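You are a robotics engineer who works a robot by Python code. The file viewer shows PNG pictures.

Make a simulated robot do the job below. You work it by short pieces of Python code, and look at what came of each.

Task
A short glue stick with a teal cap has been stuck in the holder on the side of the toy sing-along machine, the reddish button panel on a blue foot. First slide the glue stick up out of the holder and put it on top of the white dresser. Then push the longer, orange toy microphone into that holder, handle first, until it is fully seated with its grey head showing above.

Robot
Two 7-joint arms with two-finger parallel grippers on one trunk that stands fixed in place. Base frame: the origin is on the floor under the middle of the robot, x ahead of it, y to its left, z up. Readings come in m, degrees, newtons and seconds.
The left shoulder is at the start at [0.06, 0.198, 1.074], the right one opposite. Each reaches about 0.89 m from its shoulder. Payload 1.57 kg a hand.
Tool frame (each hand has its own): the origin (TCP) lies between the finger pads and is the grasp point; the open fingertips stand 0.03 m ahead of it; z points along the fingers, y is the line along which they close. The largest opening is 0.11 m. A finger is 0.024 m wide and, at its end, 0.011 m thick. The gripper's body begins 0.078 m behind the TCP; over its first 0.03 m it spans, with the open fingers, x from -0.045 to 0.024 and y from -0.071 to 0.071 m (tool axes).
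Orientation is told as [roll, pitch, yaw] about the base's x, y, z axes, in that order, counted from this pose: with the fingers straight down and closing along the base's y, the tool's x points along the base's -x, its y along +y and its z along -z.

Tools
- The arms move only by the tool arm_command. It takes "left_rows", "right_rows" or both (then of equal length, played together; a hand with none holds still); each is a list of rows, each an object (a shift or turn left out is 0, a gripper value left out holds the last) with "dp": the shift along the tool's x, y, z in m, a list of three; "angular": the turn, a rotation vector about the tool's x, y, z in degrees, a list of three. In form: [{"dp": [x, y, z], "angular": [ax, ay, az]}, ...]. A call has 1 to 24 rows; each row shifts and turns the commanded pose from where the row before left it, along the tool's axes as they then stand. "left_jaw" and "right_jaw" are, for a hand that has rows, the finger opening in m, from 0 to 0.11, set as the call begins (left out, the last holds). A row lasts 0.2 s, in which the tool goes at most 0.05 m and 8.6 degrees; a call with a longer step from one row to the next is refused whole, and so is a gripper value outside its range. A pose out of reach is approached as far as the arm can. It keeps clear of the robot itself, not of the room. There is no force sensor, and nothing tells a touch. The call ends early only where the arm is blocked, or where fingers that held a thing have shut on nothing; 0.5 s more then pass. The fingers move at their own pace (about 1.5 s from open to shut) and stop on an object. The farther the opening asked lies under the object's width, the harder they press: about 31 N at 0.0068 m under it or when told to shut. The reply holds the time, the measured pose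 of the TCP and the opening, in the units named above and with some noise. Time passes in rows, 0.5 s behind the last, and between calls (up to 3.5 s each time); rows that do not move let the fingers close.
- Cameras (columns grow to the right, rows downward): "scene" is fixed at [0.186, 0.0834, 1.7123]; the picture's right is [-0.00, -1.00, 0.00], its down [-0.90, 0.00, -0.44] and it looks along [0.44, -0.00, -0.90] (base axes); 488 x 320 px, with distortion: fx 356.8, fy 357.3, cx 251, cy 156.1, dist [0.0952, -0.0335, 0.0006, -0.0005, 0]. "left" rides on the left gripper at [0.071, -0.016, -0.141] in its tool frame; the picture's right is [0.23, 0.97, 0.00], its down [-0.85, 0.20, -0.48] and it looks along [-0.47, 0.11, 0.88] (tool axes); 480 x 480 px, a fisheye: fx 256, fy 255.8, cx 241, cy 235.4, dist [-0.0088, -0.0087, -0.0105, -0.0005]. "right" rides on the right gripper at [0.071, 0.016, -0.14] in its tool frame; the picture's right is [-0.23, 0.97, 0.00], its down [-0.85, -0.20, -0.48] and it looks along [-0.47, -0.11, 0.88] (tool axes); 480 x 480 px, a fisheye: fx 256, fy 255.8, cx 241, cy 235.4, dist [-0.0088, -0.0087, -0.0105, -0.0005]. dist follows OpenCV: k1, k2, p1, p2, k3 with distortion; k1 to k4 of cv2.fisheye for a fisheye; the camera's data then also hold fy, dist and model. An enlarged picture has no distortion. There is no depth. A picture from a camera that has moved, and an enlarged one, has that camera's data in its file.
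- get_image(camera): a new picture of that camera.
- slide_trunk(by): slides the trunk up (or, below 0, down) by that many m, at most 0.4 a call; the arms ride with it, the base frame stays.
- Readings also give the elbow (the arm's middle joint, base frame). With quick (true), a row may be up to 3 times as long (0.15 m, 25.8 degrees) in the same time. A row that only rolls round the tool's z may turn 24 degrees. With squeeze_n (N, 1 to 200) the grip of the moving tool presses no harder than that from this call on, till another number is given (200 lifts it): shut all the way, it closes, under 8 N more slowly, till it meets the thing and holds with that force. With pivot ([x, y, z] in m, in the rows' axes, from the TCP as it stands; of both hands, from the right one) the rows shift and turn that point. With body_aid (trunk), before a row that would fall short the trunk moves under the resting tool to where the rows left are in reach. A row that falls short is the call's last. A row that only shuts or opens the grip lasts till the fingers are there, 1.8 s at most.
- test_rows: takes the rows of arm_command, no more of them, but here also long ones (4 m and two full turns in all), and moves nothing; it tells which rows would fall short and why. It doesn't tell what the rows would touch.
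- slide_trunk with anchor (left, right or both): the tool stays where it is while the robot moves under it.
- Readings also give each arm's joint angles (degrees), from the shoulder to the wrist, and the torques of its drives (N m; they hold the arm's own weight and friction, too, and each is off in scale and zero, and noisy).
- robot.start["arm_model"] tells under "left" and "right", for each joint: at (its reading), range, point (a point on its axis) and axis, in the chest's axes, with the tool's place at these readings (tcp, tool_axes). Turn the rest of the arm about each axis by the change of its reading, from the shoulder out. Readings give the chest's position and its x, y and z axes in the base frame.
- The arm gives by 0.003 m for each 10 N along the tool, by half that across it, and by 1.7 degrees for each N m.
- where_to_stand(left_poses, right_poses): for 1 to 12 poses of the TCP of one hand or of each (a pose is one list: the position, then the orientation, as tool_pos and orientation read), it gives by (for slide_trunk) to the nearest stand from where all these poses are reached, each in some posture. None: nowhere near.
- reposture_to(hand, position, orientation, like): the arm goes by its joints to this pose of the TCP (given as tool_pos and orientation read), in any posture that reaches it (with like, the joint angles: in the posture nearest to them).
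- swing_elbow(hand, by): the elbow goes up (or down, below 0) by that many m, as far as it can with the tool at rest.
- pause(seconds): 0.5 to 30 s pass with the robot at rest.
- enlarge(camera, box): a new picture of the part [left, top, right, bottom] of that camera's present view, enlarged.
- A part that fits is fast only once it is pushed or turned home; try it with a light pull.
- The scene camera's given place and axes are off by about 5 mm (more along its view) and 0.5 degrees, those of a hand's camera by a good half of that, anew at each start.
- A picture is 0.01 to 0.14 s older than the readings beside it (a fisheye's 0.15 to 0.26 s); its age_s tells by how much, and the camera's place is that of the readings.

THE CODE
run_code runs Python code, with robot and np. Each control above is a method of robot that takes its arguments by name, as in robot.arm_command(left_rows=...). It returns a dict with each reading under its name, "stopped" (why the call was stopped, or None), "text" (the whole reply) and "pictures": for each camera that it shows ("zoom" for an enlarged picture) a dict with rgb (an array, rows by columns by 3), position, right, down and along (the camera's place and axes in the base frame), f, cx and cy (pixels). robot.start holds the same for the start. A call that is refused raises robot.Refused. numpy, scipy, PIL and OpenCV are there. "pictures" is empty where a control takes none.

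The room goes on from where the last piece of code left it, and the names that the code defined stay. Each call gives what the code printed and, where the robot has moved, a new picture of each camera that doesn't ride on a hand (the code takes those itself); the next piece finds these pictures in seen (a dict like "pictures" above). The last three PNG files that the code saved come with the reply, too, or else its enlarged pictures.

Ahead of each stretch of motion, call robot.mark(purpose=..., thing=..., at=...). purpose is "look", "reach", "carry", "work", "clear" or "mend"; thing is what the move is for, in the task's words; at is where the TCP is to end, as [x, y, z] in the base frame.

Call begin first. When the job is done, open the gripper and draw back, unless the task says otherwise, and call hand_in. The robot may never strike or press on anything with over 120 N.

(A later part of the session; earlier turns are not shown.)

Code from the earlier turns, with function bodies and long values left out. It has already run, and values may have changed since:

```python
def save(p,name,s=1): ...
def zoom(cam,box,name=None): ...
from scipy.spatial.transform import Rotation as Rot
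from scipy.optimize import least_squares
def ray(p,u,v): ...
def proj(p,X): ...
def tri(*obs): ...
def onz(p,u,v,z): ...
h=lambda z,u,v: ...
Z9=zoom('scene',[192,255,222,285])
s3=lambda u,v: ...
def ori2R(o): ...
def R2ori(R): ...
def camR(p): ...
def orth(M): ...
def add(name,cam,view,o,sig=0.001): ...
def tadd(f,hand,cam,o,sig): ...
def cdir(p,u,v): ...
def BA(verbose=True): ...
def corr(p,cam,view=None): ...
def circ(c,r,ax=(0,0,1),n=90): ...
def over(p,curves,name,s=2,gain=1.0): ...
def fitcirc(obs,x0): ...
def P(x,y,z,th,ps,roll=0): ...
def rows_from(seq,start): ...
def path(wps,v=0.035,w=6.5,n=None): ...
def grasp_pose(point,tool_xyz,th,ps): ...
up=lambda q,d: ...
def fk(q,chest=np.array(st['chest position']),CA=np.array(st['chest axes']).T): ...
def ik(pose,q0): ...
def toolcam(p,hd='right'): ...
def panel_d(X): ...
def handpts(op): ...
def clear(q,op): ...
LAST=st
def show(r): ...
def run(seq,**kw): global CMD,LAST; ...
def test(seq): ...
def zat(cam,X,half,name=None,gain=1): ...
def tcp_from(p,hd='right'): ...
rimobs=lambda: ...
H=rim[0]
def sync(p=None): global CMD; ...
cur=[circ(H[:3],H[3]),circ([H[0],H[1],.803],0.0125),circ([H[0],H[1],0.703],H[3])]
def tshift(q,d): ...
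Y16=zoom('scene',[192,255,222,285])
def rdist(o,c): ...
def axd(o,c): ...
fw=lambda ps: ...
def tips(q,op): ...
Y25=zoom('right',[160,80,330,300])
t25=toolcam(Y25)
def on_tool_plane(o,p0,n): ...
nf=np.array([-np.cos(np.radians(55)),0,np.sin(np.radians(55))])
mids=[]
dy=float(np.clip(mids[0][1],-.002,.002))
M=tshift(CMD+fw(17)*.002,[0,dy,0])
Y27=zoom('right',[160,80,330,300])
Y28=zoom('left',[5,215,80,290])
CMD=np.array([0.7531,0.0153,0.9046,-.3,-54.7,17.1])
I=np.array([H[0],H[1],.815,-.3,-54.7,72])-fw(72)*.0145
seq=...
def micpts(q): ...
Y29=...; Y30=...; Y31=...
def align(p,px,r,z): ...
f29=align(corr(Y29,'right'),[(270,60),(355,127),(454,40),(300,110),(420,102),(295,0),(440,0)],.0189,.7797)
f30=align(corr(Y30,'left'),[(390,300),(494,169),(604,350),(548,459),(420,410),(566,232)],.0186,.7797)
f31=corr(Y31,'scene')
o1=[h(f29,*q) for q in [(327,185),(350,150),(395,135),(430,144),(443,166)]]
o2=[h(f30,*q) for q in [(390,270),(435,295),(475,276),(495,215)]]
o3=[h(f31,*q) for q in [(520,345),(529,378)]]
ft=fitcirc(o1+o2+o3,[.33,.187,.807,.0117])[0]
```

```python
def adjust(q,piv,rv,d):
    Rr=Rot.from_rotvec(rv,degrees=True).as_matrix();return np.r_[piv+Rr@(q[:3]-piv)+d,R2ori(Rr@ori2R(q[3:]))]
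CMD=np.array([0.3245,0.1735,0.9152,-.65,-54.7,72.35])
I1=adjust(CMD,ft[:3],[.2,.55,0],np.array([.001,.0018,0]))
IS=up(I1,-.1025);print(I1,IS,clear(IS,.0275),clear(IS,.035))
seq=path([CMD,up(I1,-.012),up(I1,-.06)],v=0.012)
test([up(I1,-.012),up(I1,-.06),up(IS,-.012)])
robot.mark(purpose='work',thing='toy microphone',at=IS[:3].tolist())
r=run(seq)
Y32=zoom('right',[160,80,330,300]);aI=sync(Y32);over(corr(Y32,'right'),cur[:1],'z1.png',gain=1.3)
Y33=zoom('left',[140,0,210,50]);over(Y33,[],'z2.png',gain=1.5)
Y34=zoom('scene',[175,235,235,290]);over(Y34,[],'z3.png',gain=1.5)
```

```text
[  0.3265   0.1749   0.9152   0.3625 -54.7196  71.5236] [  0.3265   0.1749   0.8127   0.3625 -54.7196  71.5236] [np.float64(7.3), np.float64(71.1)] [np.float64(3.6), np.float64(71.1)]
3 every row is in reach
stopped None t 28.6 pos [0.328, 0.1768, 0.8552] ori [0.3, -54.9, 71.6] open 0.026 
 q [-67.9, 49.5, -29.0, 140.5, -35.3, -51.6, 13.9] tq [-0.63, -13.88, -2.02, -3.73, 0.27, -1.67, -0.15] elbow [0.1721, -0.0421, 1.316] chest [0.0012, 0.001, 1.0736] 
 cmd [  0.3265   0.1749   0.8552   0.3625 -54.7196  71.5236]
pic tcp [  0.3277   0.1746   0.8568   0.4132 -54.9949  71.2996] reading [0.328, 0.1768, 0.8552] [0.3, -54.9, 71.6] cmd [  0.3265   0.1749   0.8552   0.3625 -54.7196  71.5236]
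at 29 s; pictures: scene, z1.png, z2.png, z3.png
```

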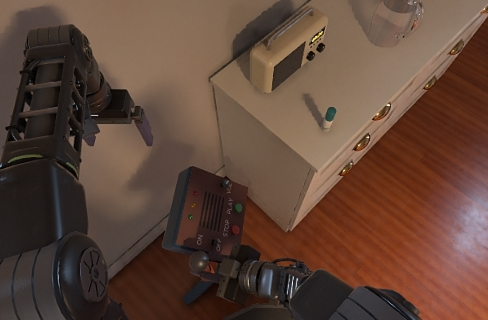

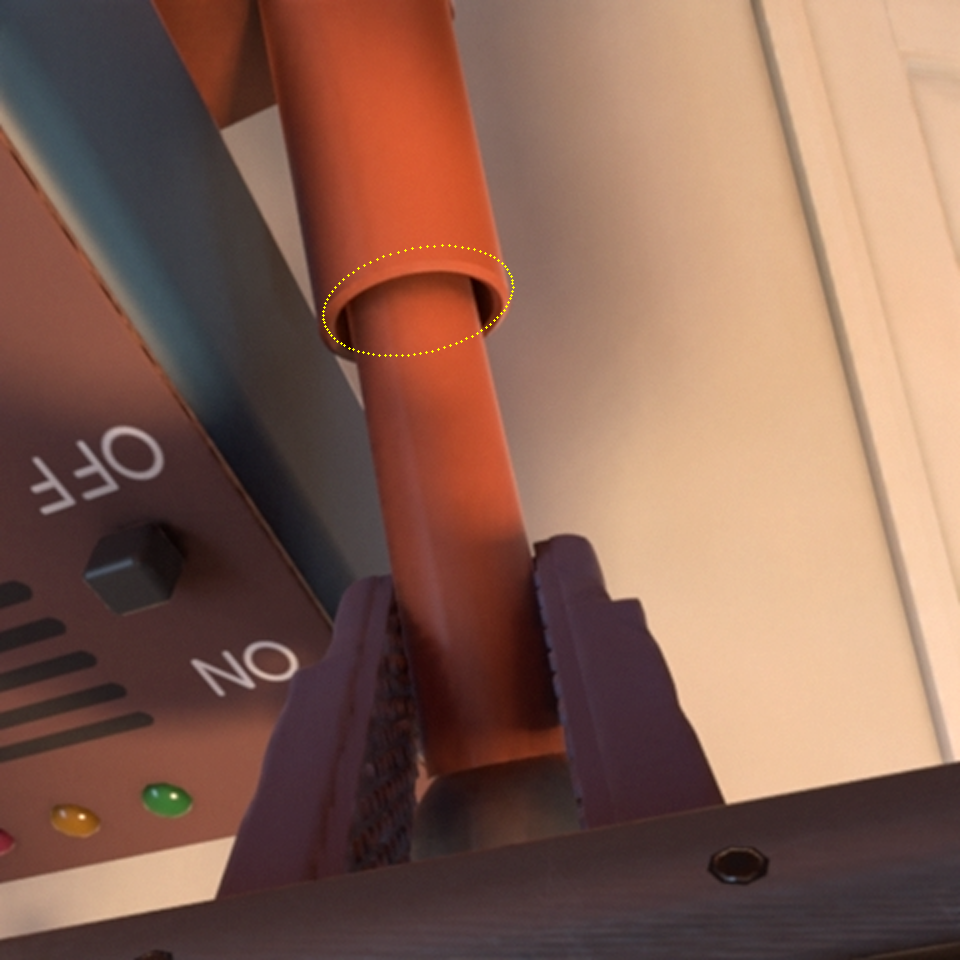

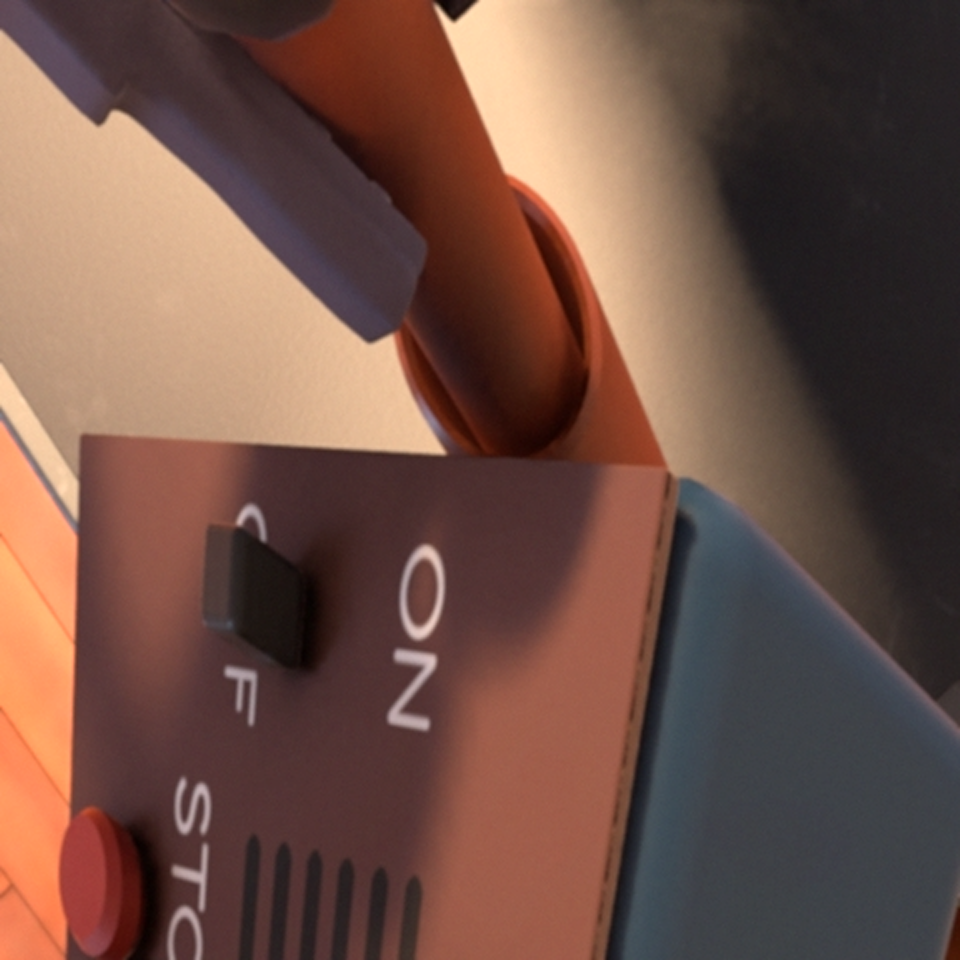

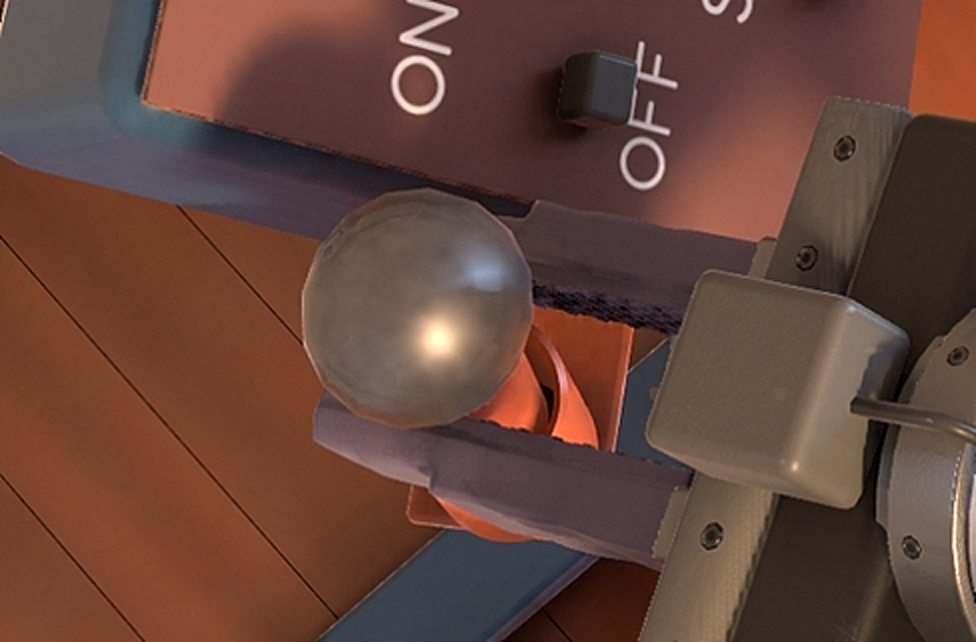

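```python
print('head',onz(*h(corr(Y34,'scene'),418,308),.888))
def jac(q):
    q=np.array(q,float);t0=fk(q)[0];return np.array([(fk(q+np.eye(7)[i]*.01)[0]-t0)/np.radians(.01) for i in range(7)])
print(jac(LAST['right_joint angles']))
tq0=np.array(LAST['right_joint torques'])
IS=tshift(IS,[0,.001,0])+np.array([0,-.0005,0,0,0,0])
seq=[up(IS,d) for d in (.038,.029,.02,.012,.006,.002,-.001,-.003,-.005)]
r=run(seq)
Y35=zoom('right',[160,80,330,300]);aI=sync(Y35);over(corr(Y35,'right'),cur[:1],'z1.png',gain=1.3)
Y36=zoom('left',[140,0,210,50]);over(Y36,[],'z2.png',gain=1.5)
Y37=zoom('scene',[175,235,235,290]);over(Y37,[],'z3.png',gain=1.5)
```

```text
head [0.3302 0.1868 0.888 ]
[[ 0.2764 -0.2502 -0.0913]
 [-0.1252 -0.1676 -0.4404]
 [-0.414   0.2891 -0.01  ]
 [-0.2986 -0.3402 -0.2607]
 [ 0.1838 -0.0327  0.0373]
 [ 0.0132 -0.1465 -0.1934]
 [ 0.     -0.     -0.    ]]
stopped None t 30.5 pos [0.3278, 0.1768, 0.8155] ori [0.3, -55.6, 71.6] open 0.026 
 q [-65.3, 59.2, -26.9, 137.6, -31.4, -58.6, 11.1] tq [0.12, -6.73, -2.27, -0.54, -0.31, 2.84, -0.21] elbow [0.1947, -0.0094, 1.2831] chest [0.0012, 0.0001, 1.0722] 
 cmd [  0.3256   0.1747   0.8077   0.3625 -54.7196  71.5236]
pic tcp [  0.3261   0.1757   0.8151   0.5604 -55.6588  71.25  ] reading [0.3278, 0.1768, 0.8155] [0.3, -55.6, 71.6] cmd [  0.3256   0.1747   0.8077   0.3625 -54.7196  71.5236]
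at 31 s; pictures: scene, z1.png, z2.png, z3.png
```

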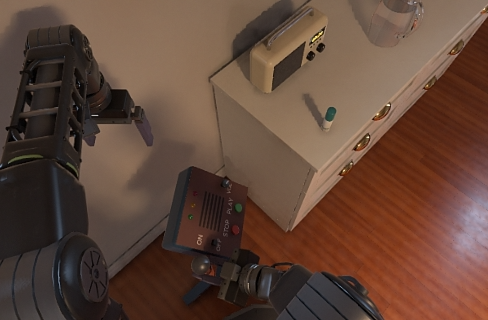

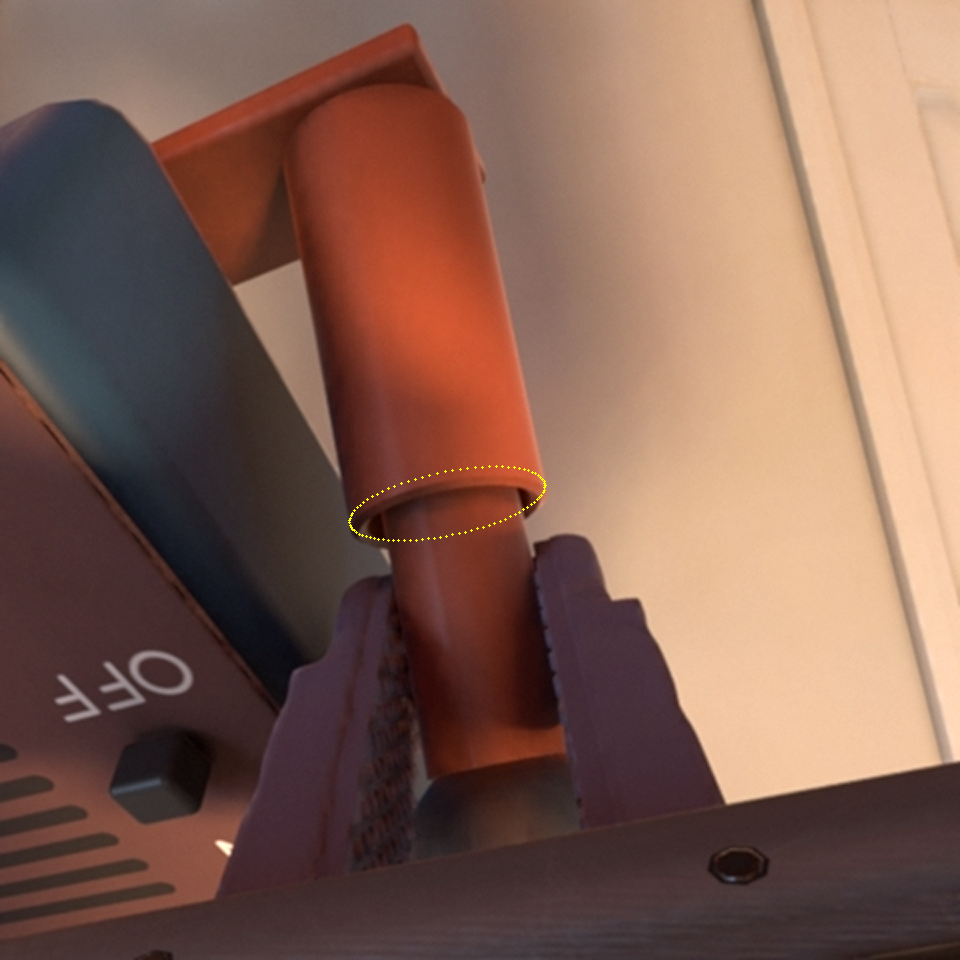

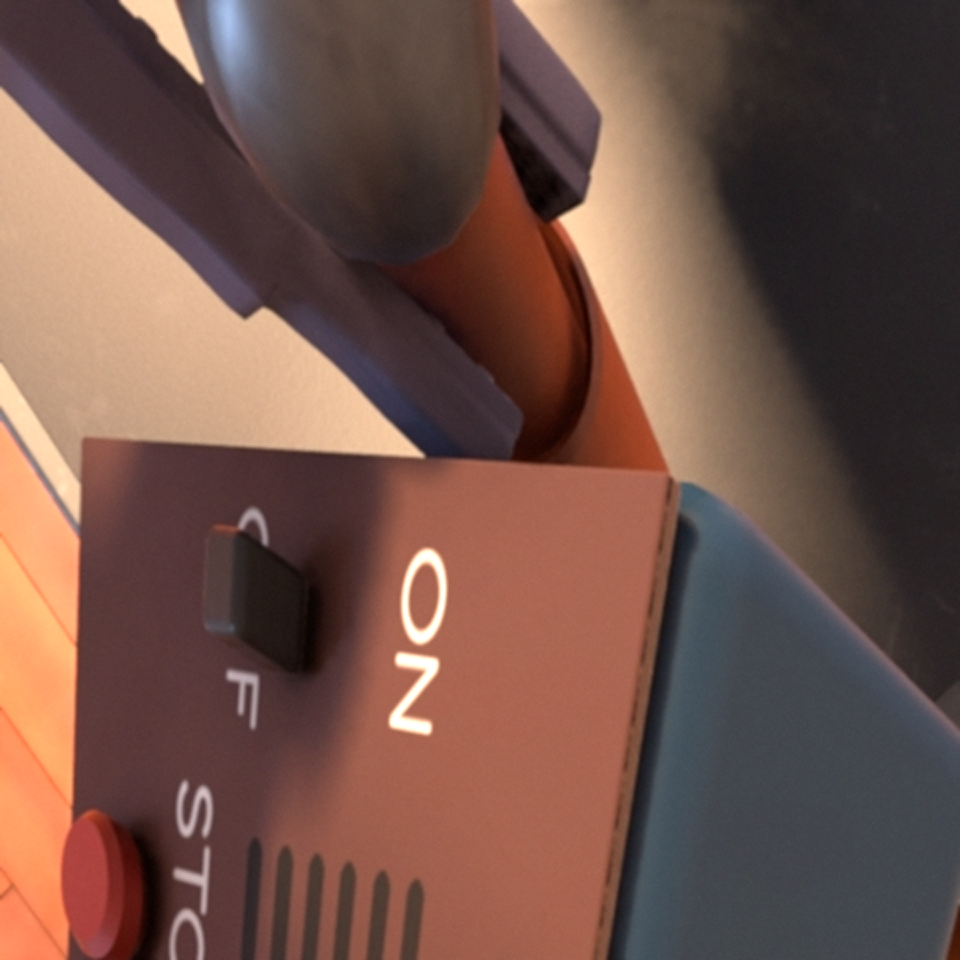

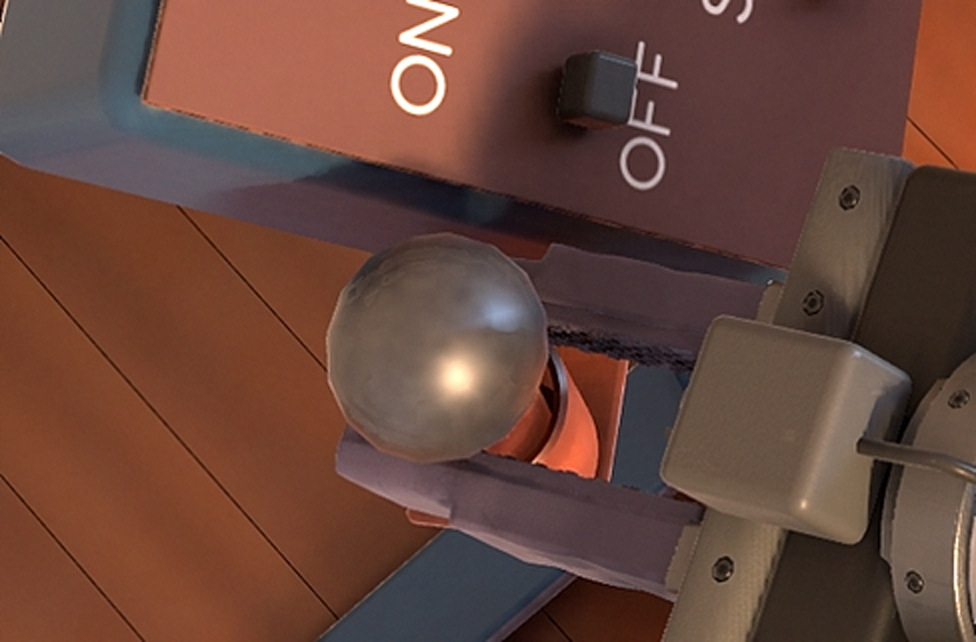

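```python
g=corr(Y35,'right')
def fitr(p,px,r,z0):
    s=least_squares(lambda x:[np.linalg.norm(onz(*h(p,*q),x[2])[:2]-x[:2])-r for q in px]+[(x[1]-H[1])*.3],[H[0],H[1],z0],x_scale=.001);return s.x
print('tube foot',fitr(g,[(285,160),(320,107),(385,85),(440,93),(467,120)],.0189,.70))
print('mic foot',fitr(g,[(327,185),(350,150),(395,135),(430,144),(443,166)],.0117,.70))
print('rim',fitr(g,[(349,530),(390,494),(450,476),(510,472),(546,492)],.0189,.78))
IP=CMD.copy()
r=run([up(IP,d) for d in (.003,.006,.0085,.010)])
Y38=zoom('right',[160,80,330,300]);aI=sync(Y38);over(Y38,[],'z1.png',gain=1.3)
Y39=zoom('left',[140,0,210,50]);over(Y39,[],'z2.png',gain=1.5)
```

```text
tube foot [0.3299 0.1873 0.707 ]
mic foot [0.3294 0.1873 0.7117]
rim [0.3301 0.1869 0.7809]
stopped None t 31.6 pos [0.3272, 0.176, 0.817] ori [0.3, -54.9, 71.6] open 0.026 
 q [-65.6, 57.9, -27.1, 138.0, -31.9, -57.1, 11.4] tq [-2.04, -15.18, -2.65, -2.78, 0.13, -1.61, -0.18] elbow [0.1877, -0.0124, 1.2834] chest [0.0025, 0.0012, 1.0735] 
 cmd [  0.3256   0.1747   0.8177   0.3625 -54.7196  71.5236]
pic tcp [  0.3246   0.1748   0.8174   0.5602 -54.7896  71.3028] reading [0.3272, 0.176, 0.817] [0.3, -54.9, 71.6] cmd [  0.3256   0.1747   0.8177   0.3625 -54.7196  71.5236]
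at 32 s; pictures: scene, z1.png, z2.png
```

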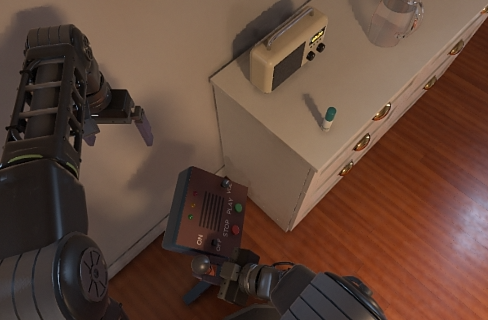

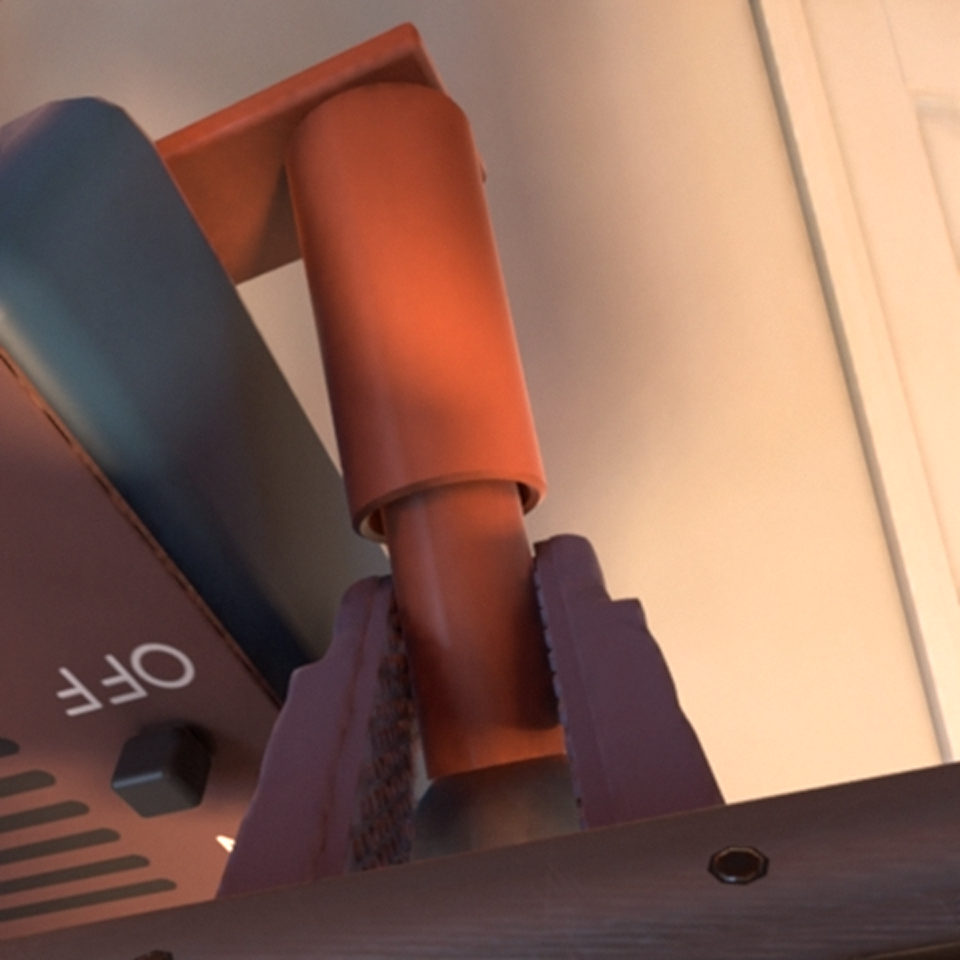

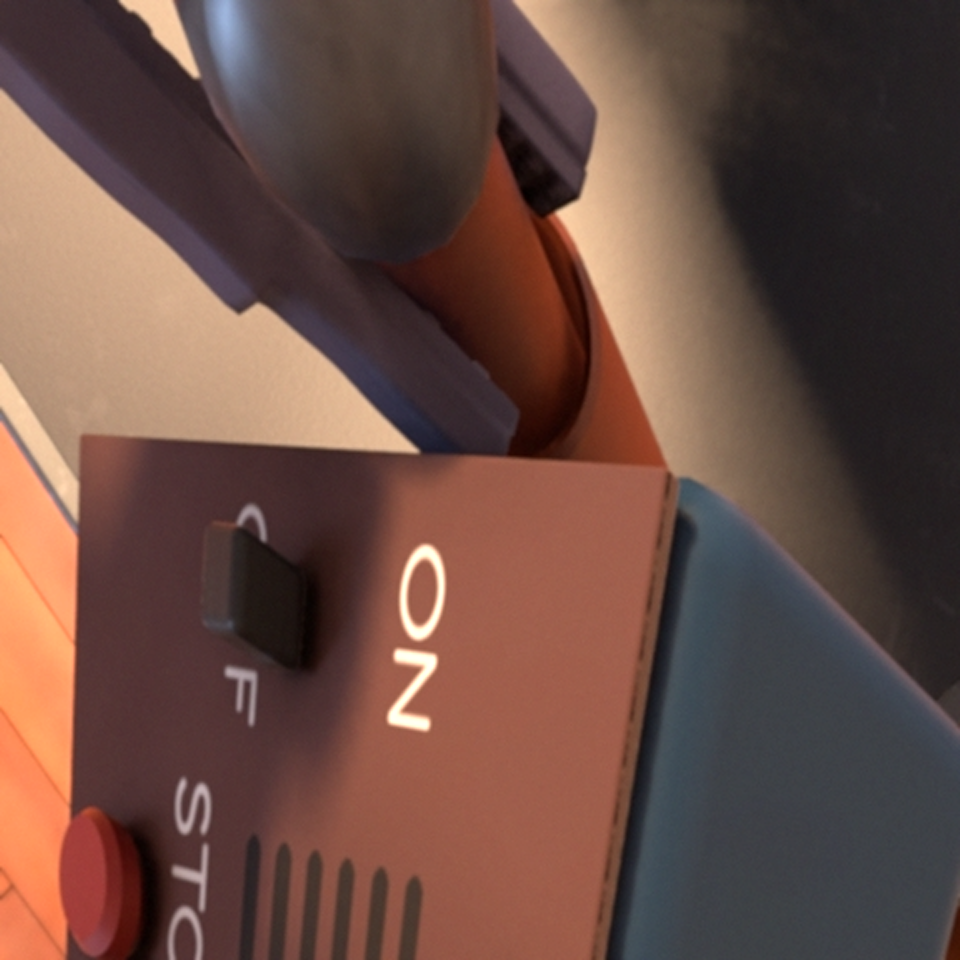

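```python
r=run([up(IP,d) for d in (.006,.002,-.001,-.003,-.004)])
Y40=zoom('right',[160,80,330,300]);aI=sync(Y40);over(Y40,[],'z1.png',gain=1.3)
Y41=zoom('scene',[175,235,235,290]);over(Y41,[],'z3.png',gain=1.5)
```

```text
stopped None t 32.8 pos [0.3285, 0.1785, 0.8139] ori [0.0, -56.5, 71.8] open 0.026 
 q [-64.6, 59.8, -26.5, 137.5, -31.0, -59.9, 10.2] tq [0.73, -1.12, -2.21, 1.59, -0.59, 5.52, -0.22] elbow [0.1958, -0.0077, 1.2784] chest [-0.0004, 0.0002, 1.074] 
 cmd [  0.3256   0.1747   0.8037   0.3625 -54.7196  71.5236]
pic tcp [  0.3256   0.1761   0.8142   0.1612 -56.4228  71.6333] reading [0.3285, 0.1785, 0.8139] [0.0, -56.5, 71.8] cmd [  0.3256   0.1747   0.8037   0.3625 -54.7196  71.5236]
at 33 s; pictures: scene, z1.png, z3.png
```

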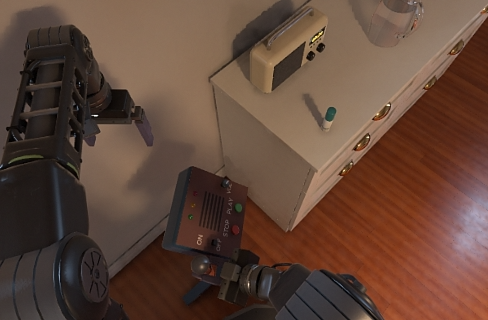

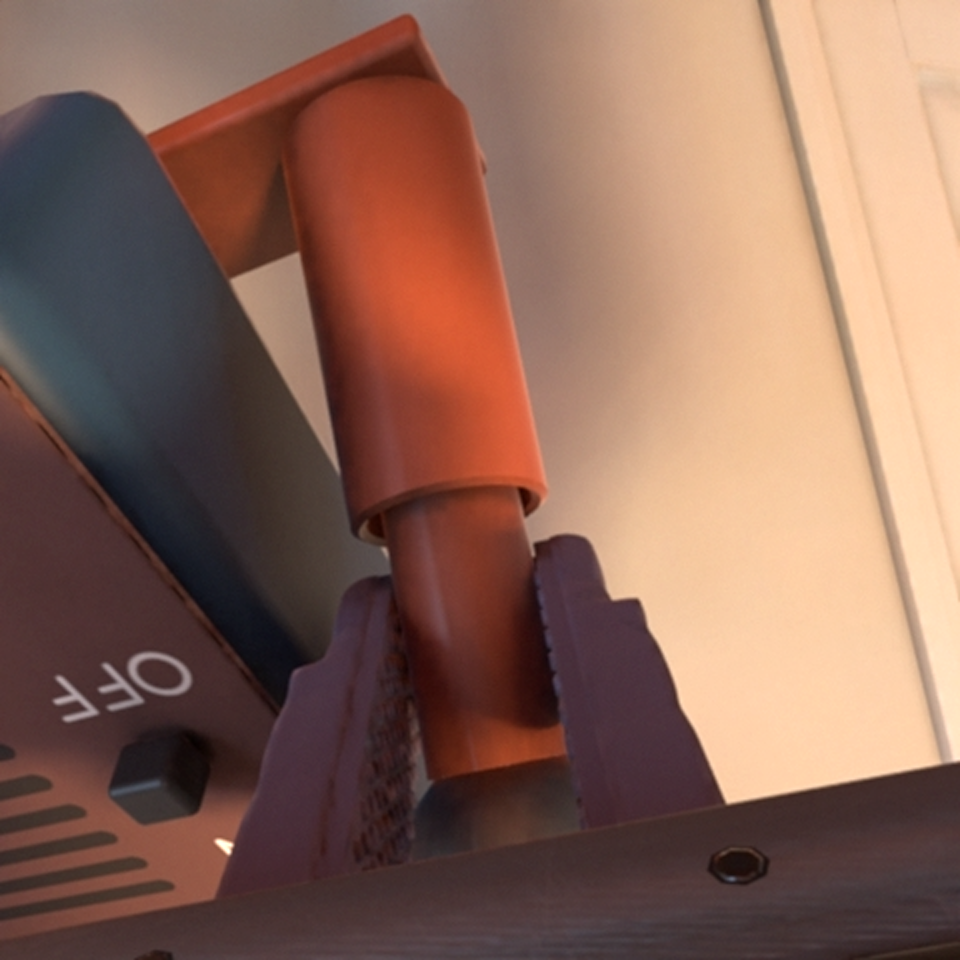

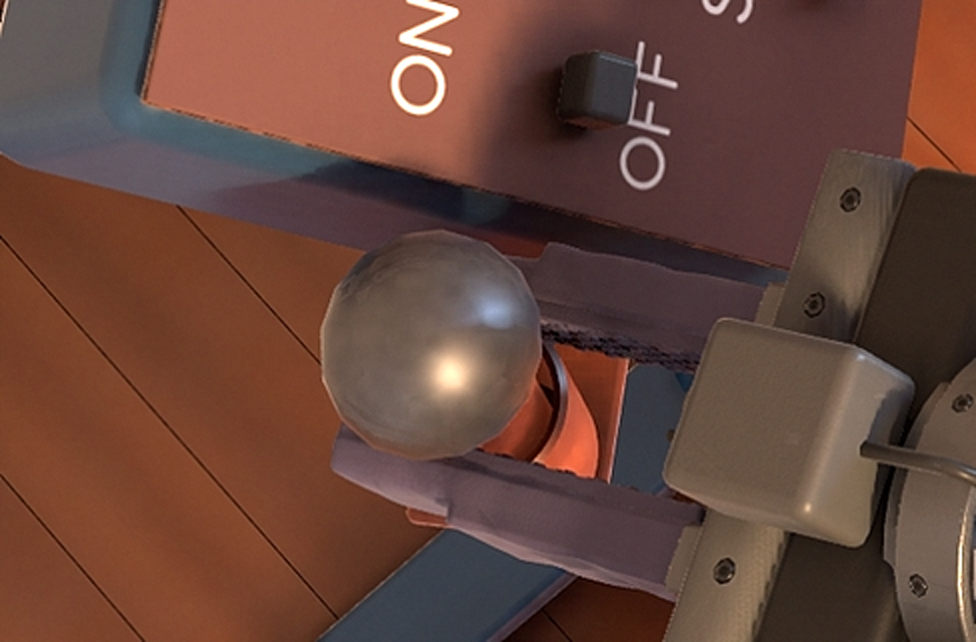

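```python
N=up(IP,.0065)
def bk(b,u,th,ps=71.5):
    q=N-fw(71.5)*b+np.array([0,0,u,0,0,0]);q[4]=-th;q[5]=ps;return q
ret=path([N,bk(.028,.012,53),bk(.053,.04,45),bk(.085,.14,28)],v=0.02,w=5)
print([clear(q,.035)[0] for q in ret])
hc=np.array([H[0],H[1],.847])
print([round(float(np.linalg.norm(np.array([[x,s*.0175,z] for x in(-.012,.012) for s in(-1,1) for z in np.linspace(-.07,.031,40)])@ori2R(q[3:]).T+q[:3]-hc,axis=1).min()-.0216),4) for q in ret])
if test([N]+ret):
    robot.mark(purpose='clear',thing='toy microphone',at=ret[-1][:3].tolist())
    r=run([up(IP,.001),up(IP,.005),N])
    r=run([N],right_jaw=0.035)
    Y42=zoom('right',[160,80,330,300]);over(Y42,[],'z1.png',gain=1.3)
    Y43=zoom('scene',[175,235,235,290]);over(Y43,[],'z3.png',gain=1.5)
```

```text
[np.float64(5.5), np.float64(8.2), np.float64(15.6), np.float64(30.7), np.float64(49.1), np.float64(68.0), np.float64(85.9), np.float64(103.4), np.float64(120.3), np.float64(132.4), np.float64(136.3)]
[0.008, 0.011, 0.0128, 0.0152, 0.0223, 0.0336, 0.0474, 0.0621, 0.0771, 0.0883, 0.092]
12 every row is in reach
stopped None t 33.6 pos [0.3284, 0.1781, 0.8144] ori [0.1, -55.5, 71.6] open 0.026 
 q [-64.8, 58.6, -26.5, 137.8, -31.3, -58.2, 10.5] tq [-1.59, -13.2, -2.27, -1.26, 0.03, -0.51, -0.07] elbow [0.1956, -0.0126, 1.2818] chest [0.0008, 0.0021, 1.073] 
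 cmd [  0.3256   0.1747   0.8142   0.3625 -54.7196  71.5236]
stopped None t 34.4 pos [0.3267, 0.1771, 0.8138] ori [0.6, -54.8, 71.3] open 0.0346 
 q [-65.0, 58.4, -26.4, 137.8, -31.7, -57.2, 11.0] tq [-0.8, -15.01, -3.85, -2.48, 0.4, -0.88, -0.11] elbow [0.1955, -0.0115, 1.2838] chest [0.0006, 0.0021, 1.0734] 
 cmd [  0.3256   0.1747   0.8142   0.3625 -54.7196  71.5236]
at 35 s; pictures: scene, z1.png, z3.png
```

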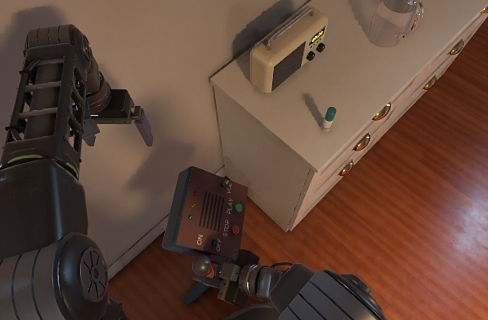

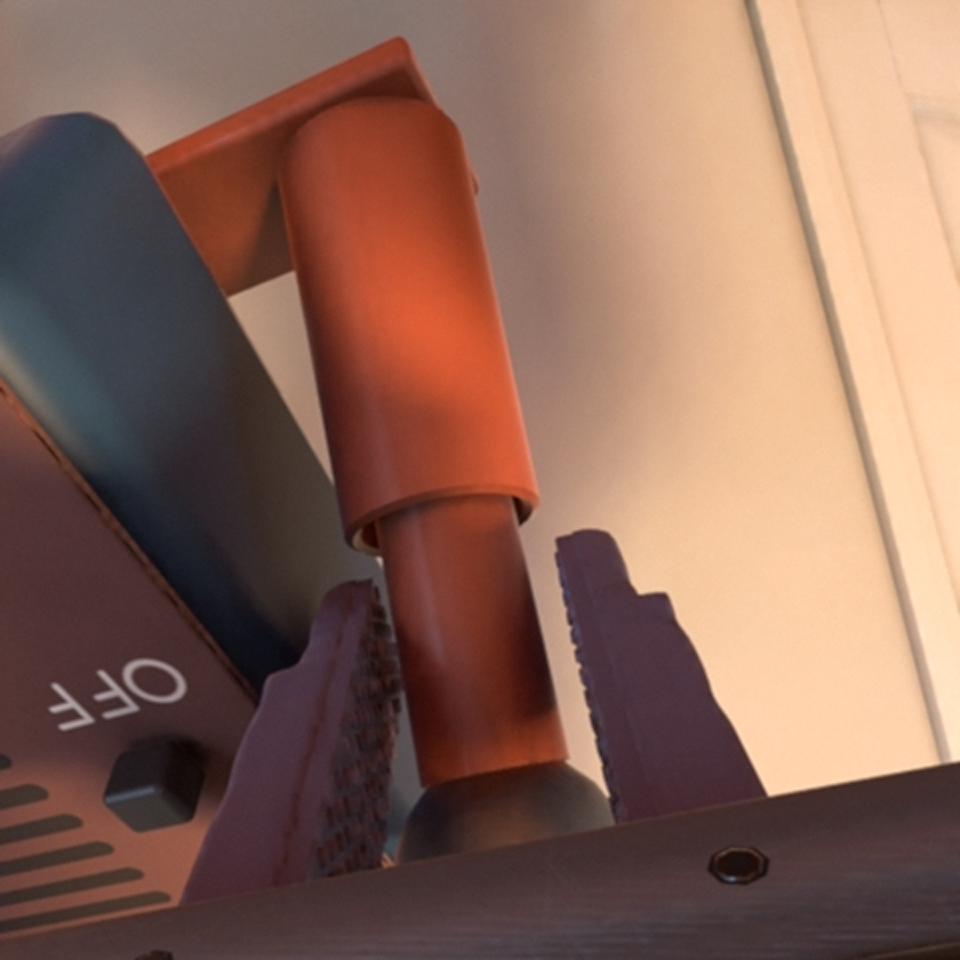

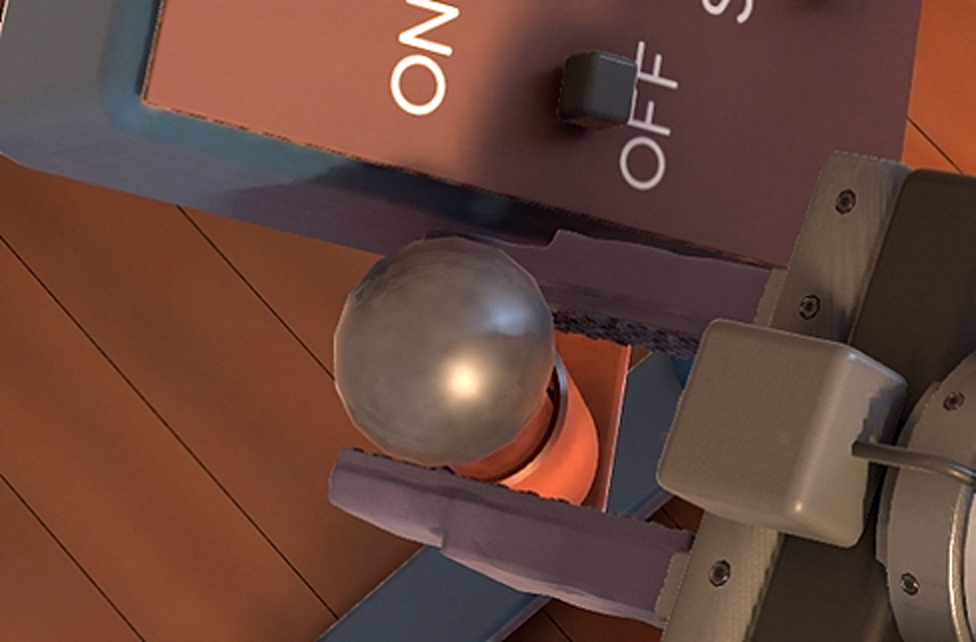

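```python
r=run(ret)
Y44=zat('right',[H[0],H[1],.80],75);over(Y44,[],'z1.png',gain=1.3)
Y45=zoom('scene',[150,160,260,290]);over(Y45,[],'z2.png',gain=1.2)
Y46=zoom('scene',[200,0,400,180]);over(Y46,[],'z3.png')
```

```text
stopped None t 37.6 pos [0.2998, 0.0933, 0.9531] ori [0.7, -28.0, 71.1] open 0.0349 
 q [-98.3, 17.0, -55.8, 139.8, -145.3, -23.3, 120.9] tq [-0.84, -5.72, -1.67, -6.38, 0.14, 0.13, -0.12] elbow [0.0718, -0.1904, 1.3827] chest [0.0006, 0.0016, 1.0731] 
 cmd [  0.2986   0.0941   0.9542   0.3625 -28.      71.5   ]
at 38 s; pictures: scene, z1.png, z2.png, z3.png
```

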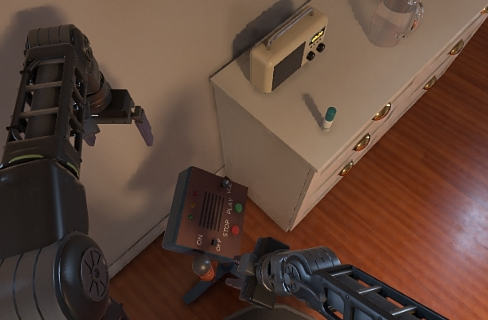

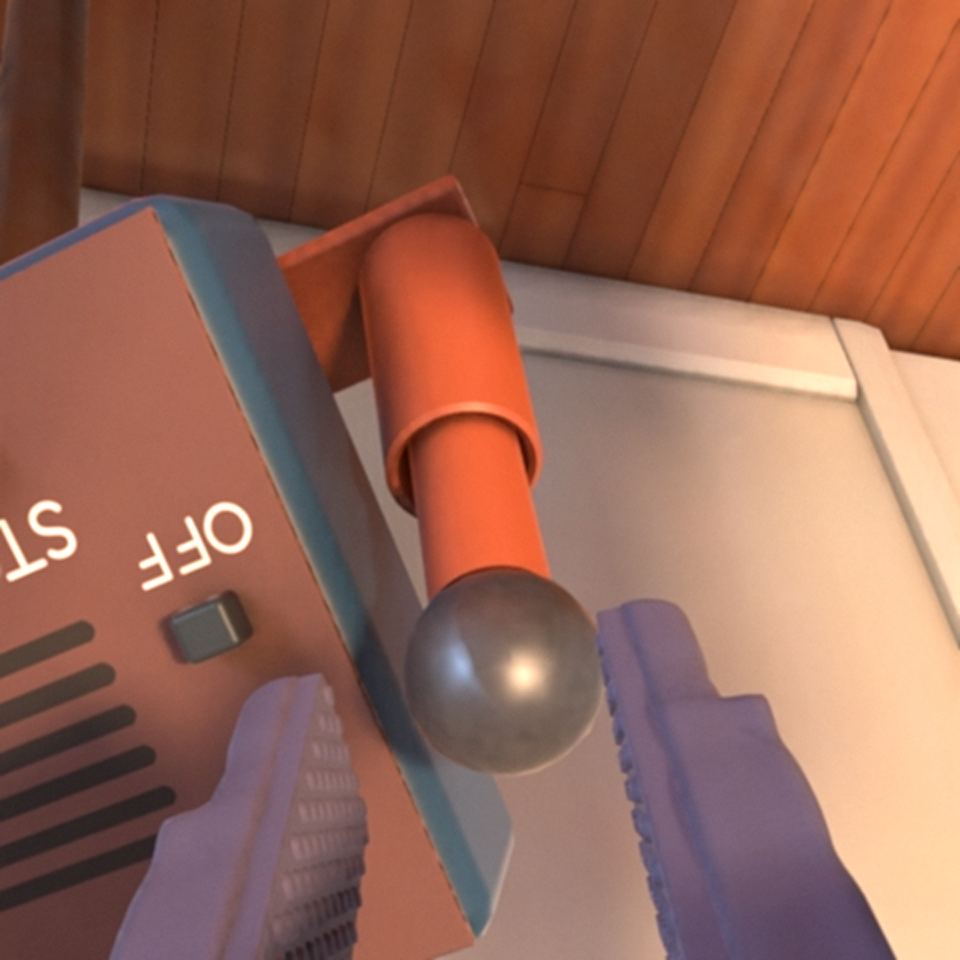

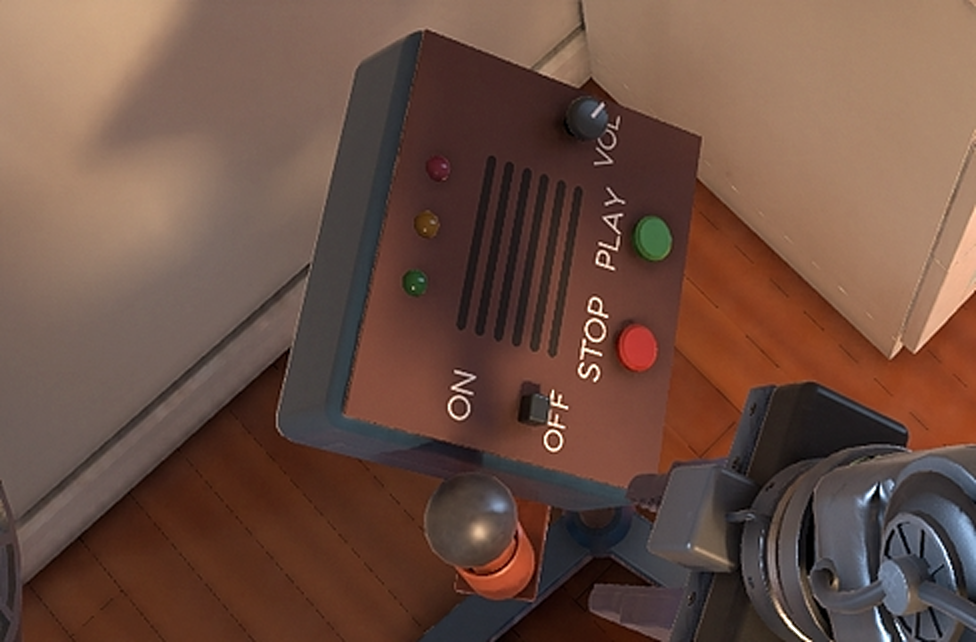

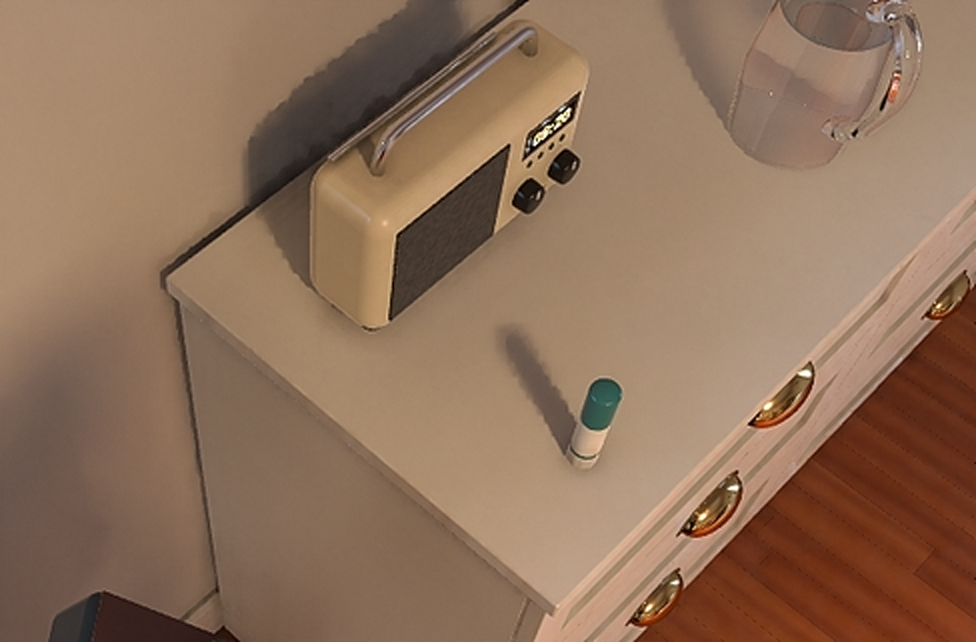

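```python
g=corr(Y44,'right')
hd=tri(h(g,504,671),h(corr(Y45,'scene'),471,519));print(hd)
rm=fitcirc([h(g,*q) for q in [(386,473),(465,401),(542,455),(410,420),(520,417)]]+[h(corr(Z9,'scene'),*q) for q in [(258,310),(430,134),(588,290),(425,476)]],[.33,.187,.78,.019]);print(rm,'depth',.137-(hd[0][2]-rm[0][2]))
```

```text
(array([0.3298, 0.1864, 0.8447]), array([0., 0.]))
(array([0.3309, 0.1875, 0.7768, 0.019 ]), np.float64(0.00045569300060558857)) depth 0.06915809775115944
at 38 s; pictures: none, as the robot has not moved
```

Request:
hand_in()

```text
Handed in.
```

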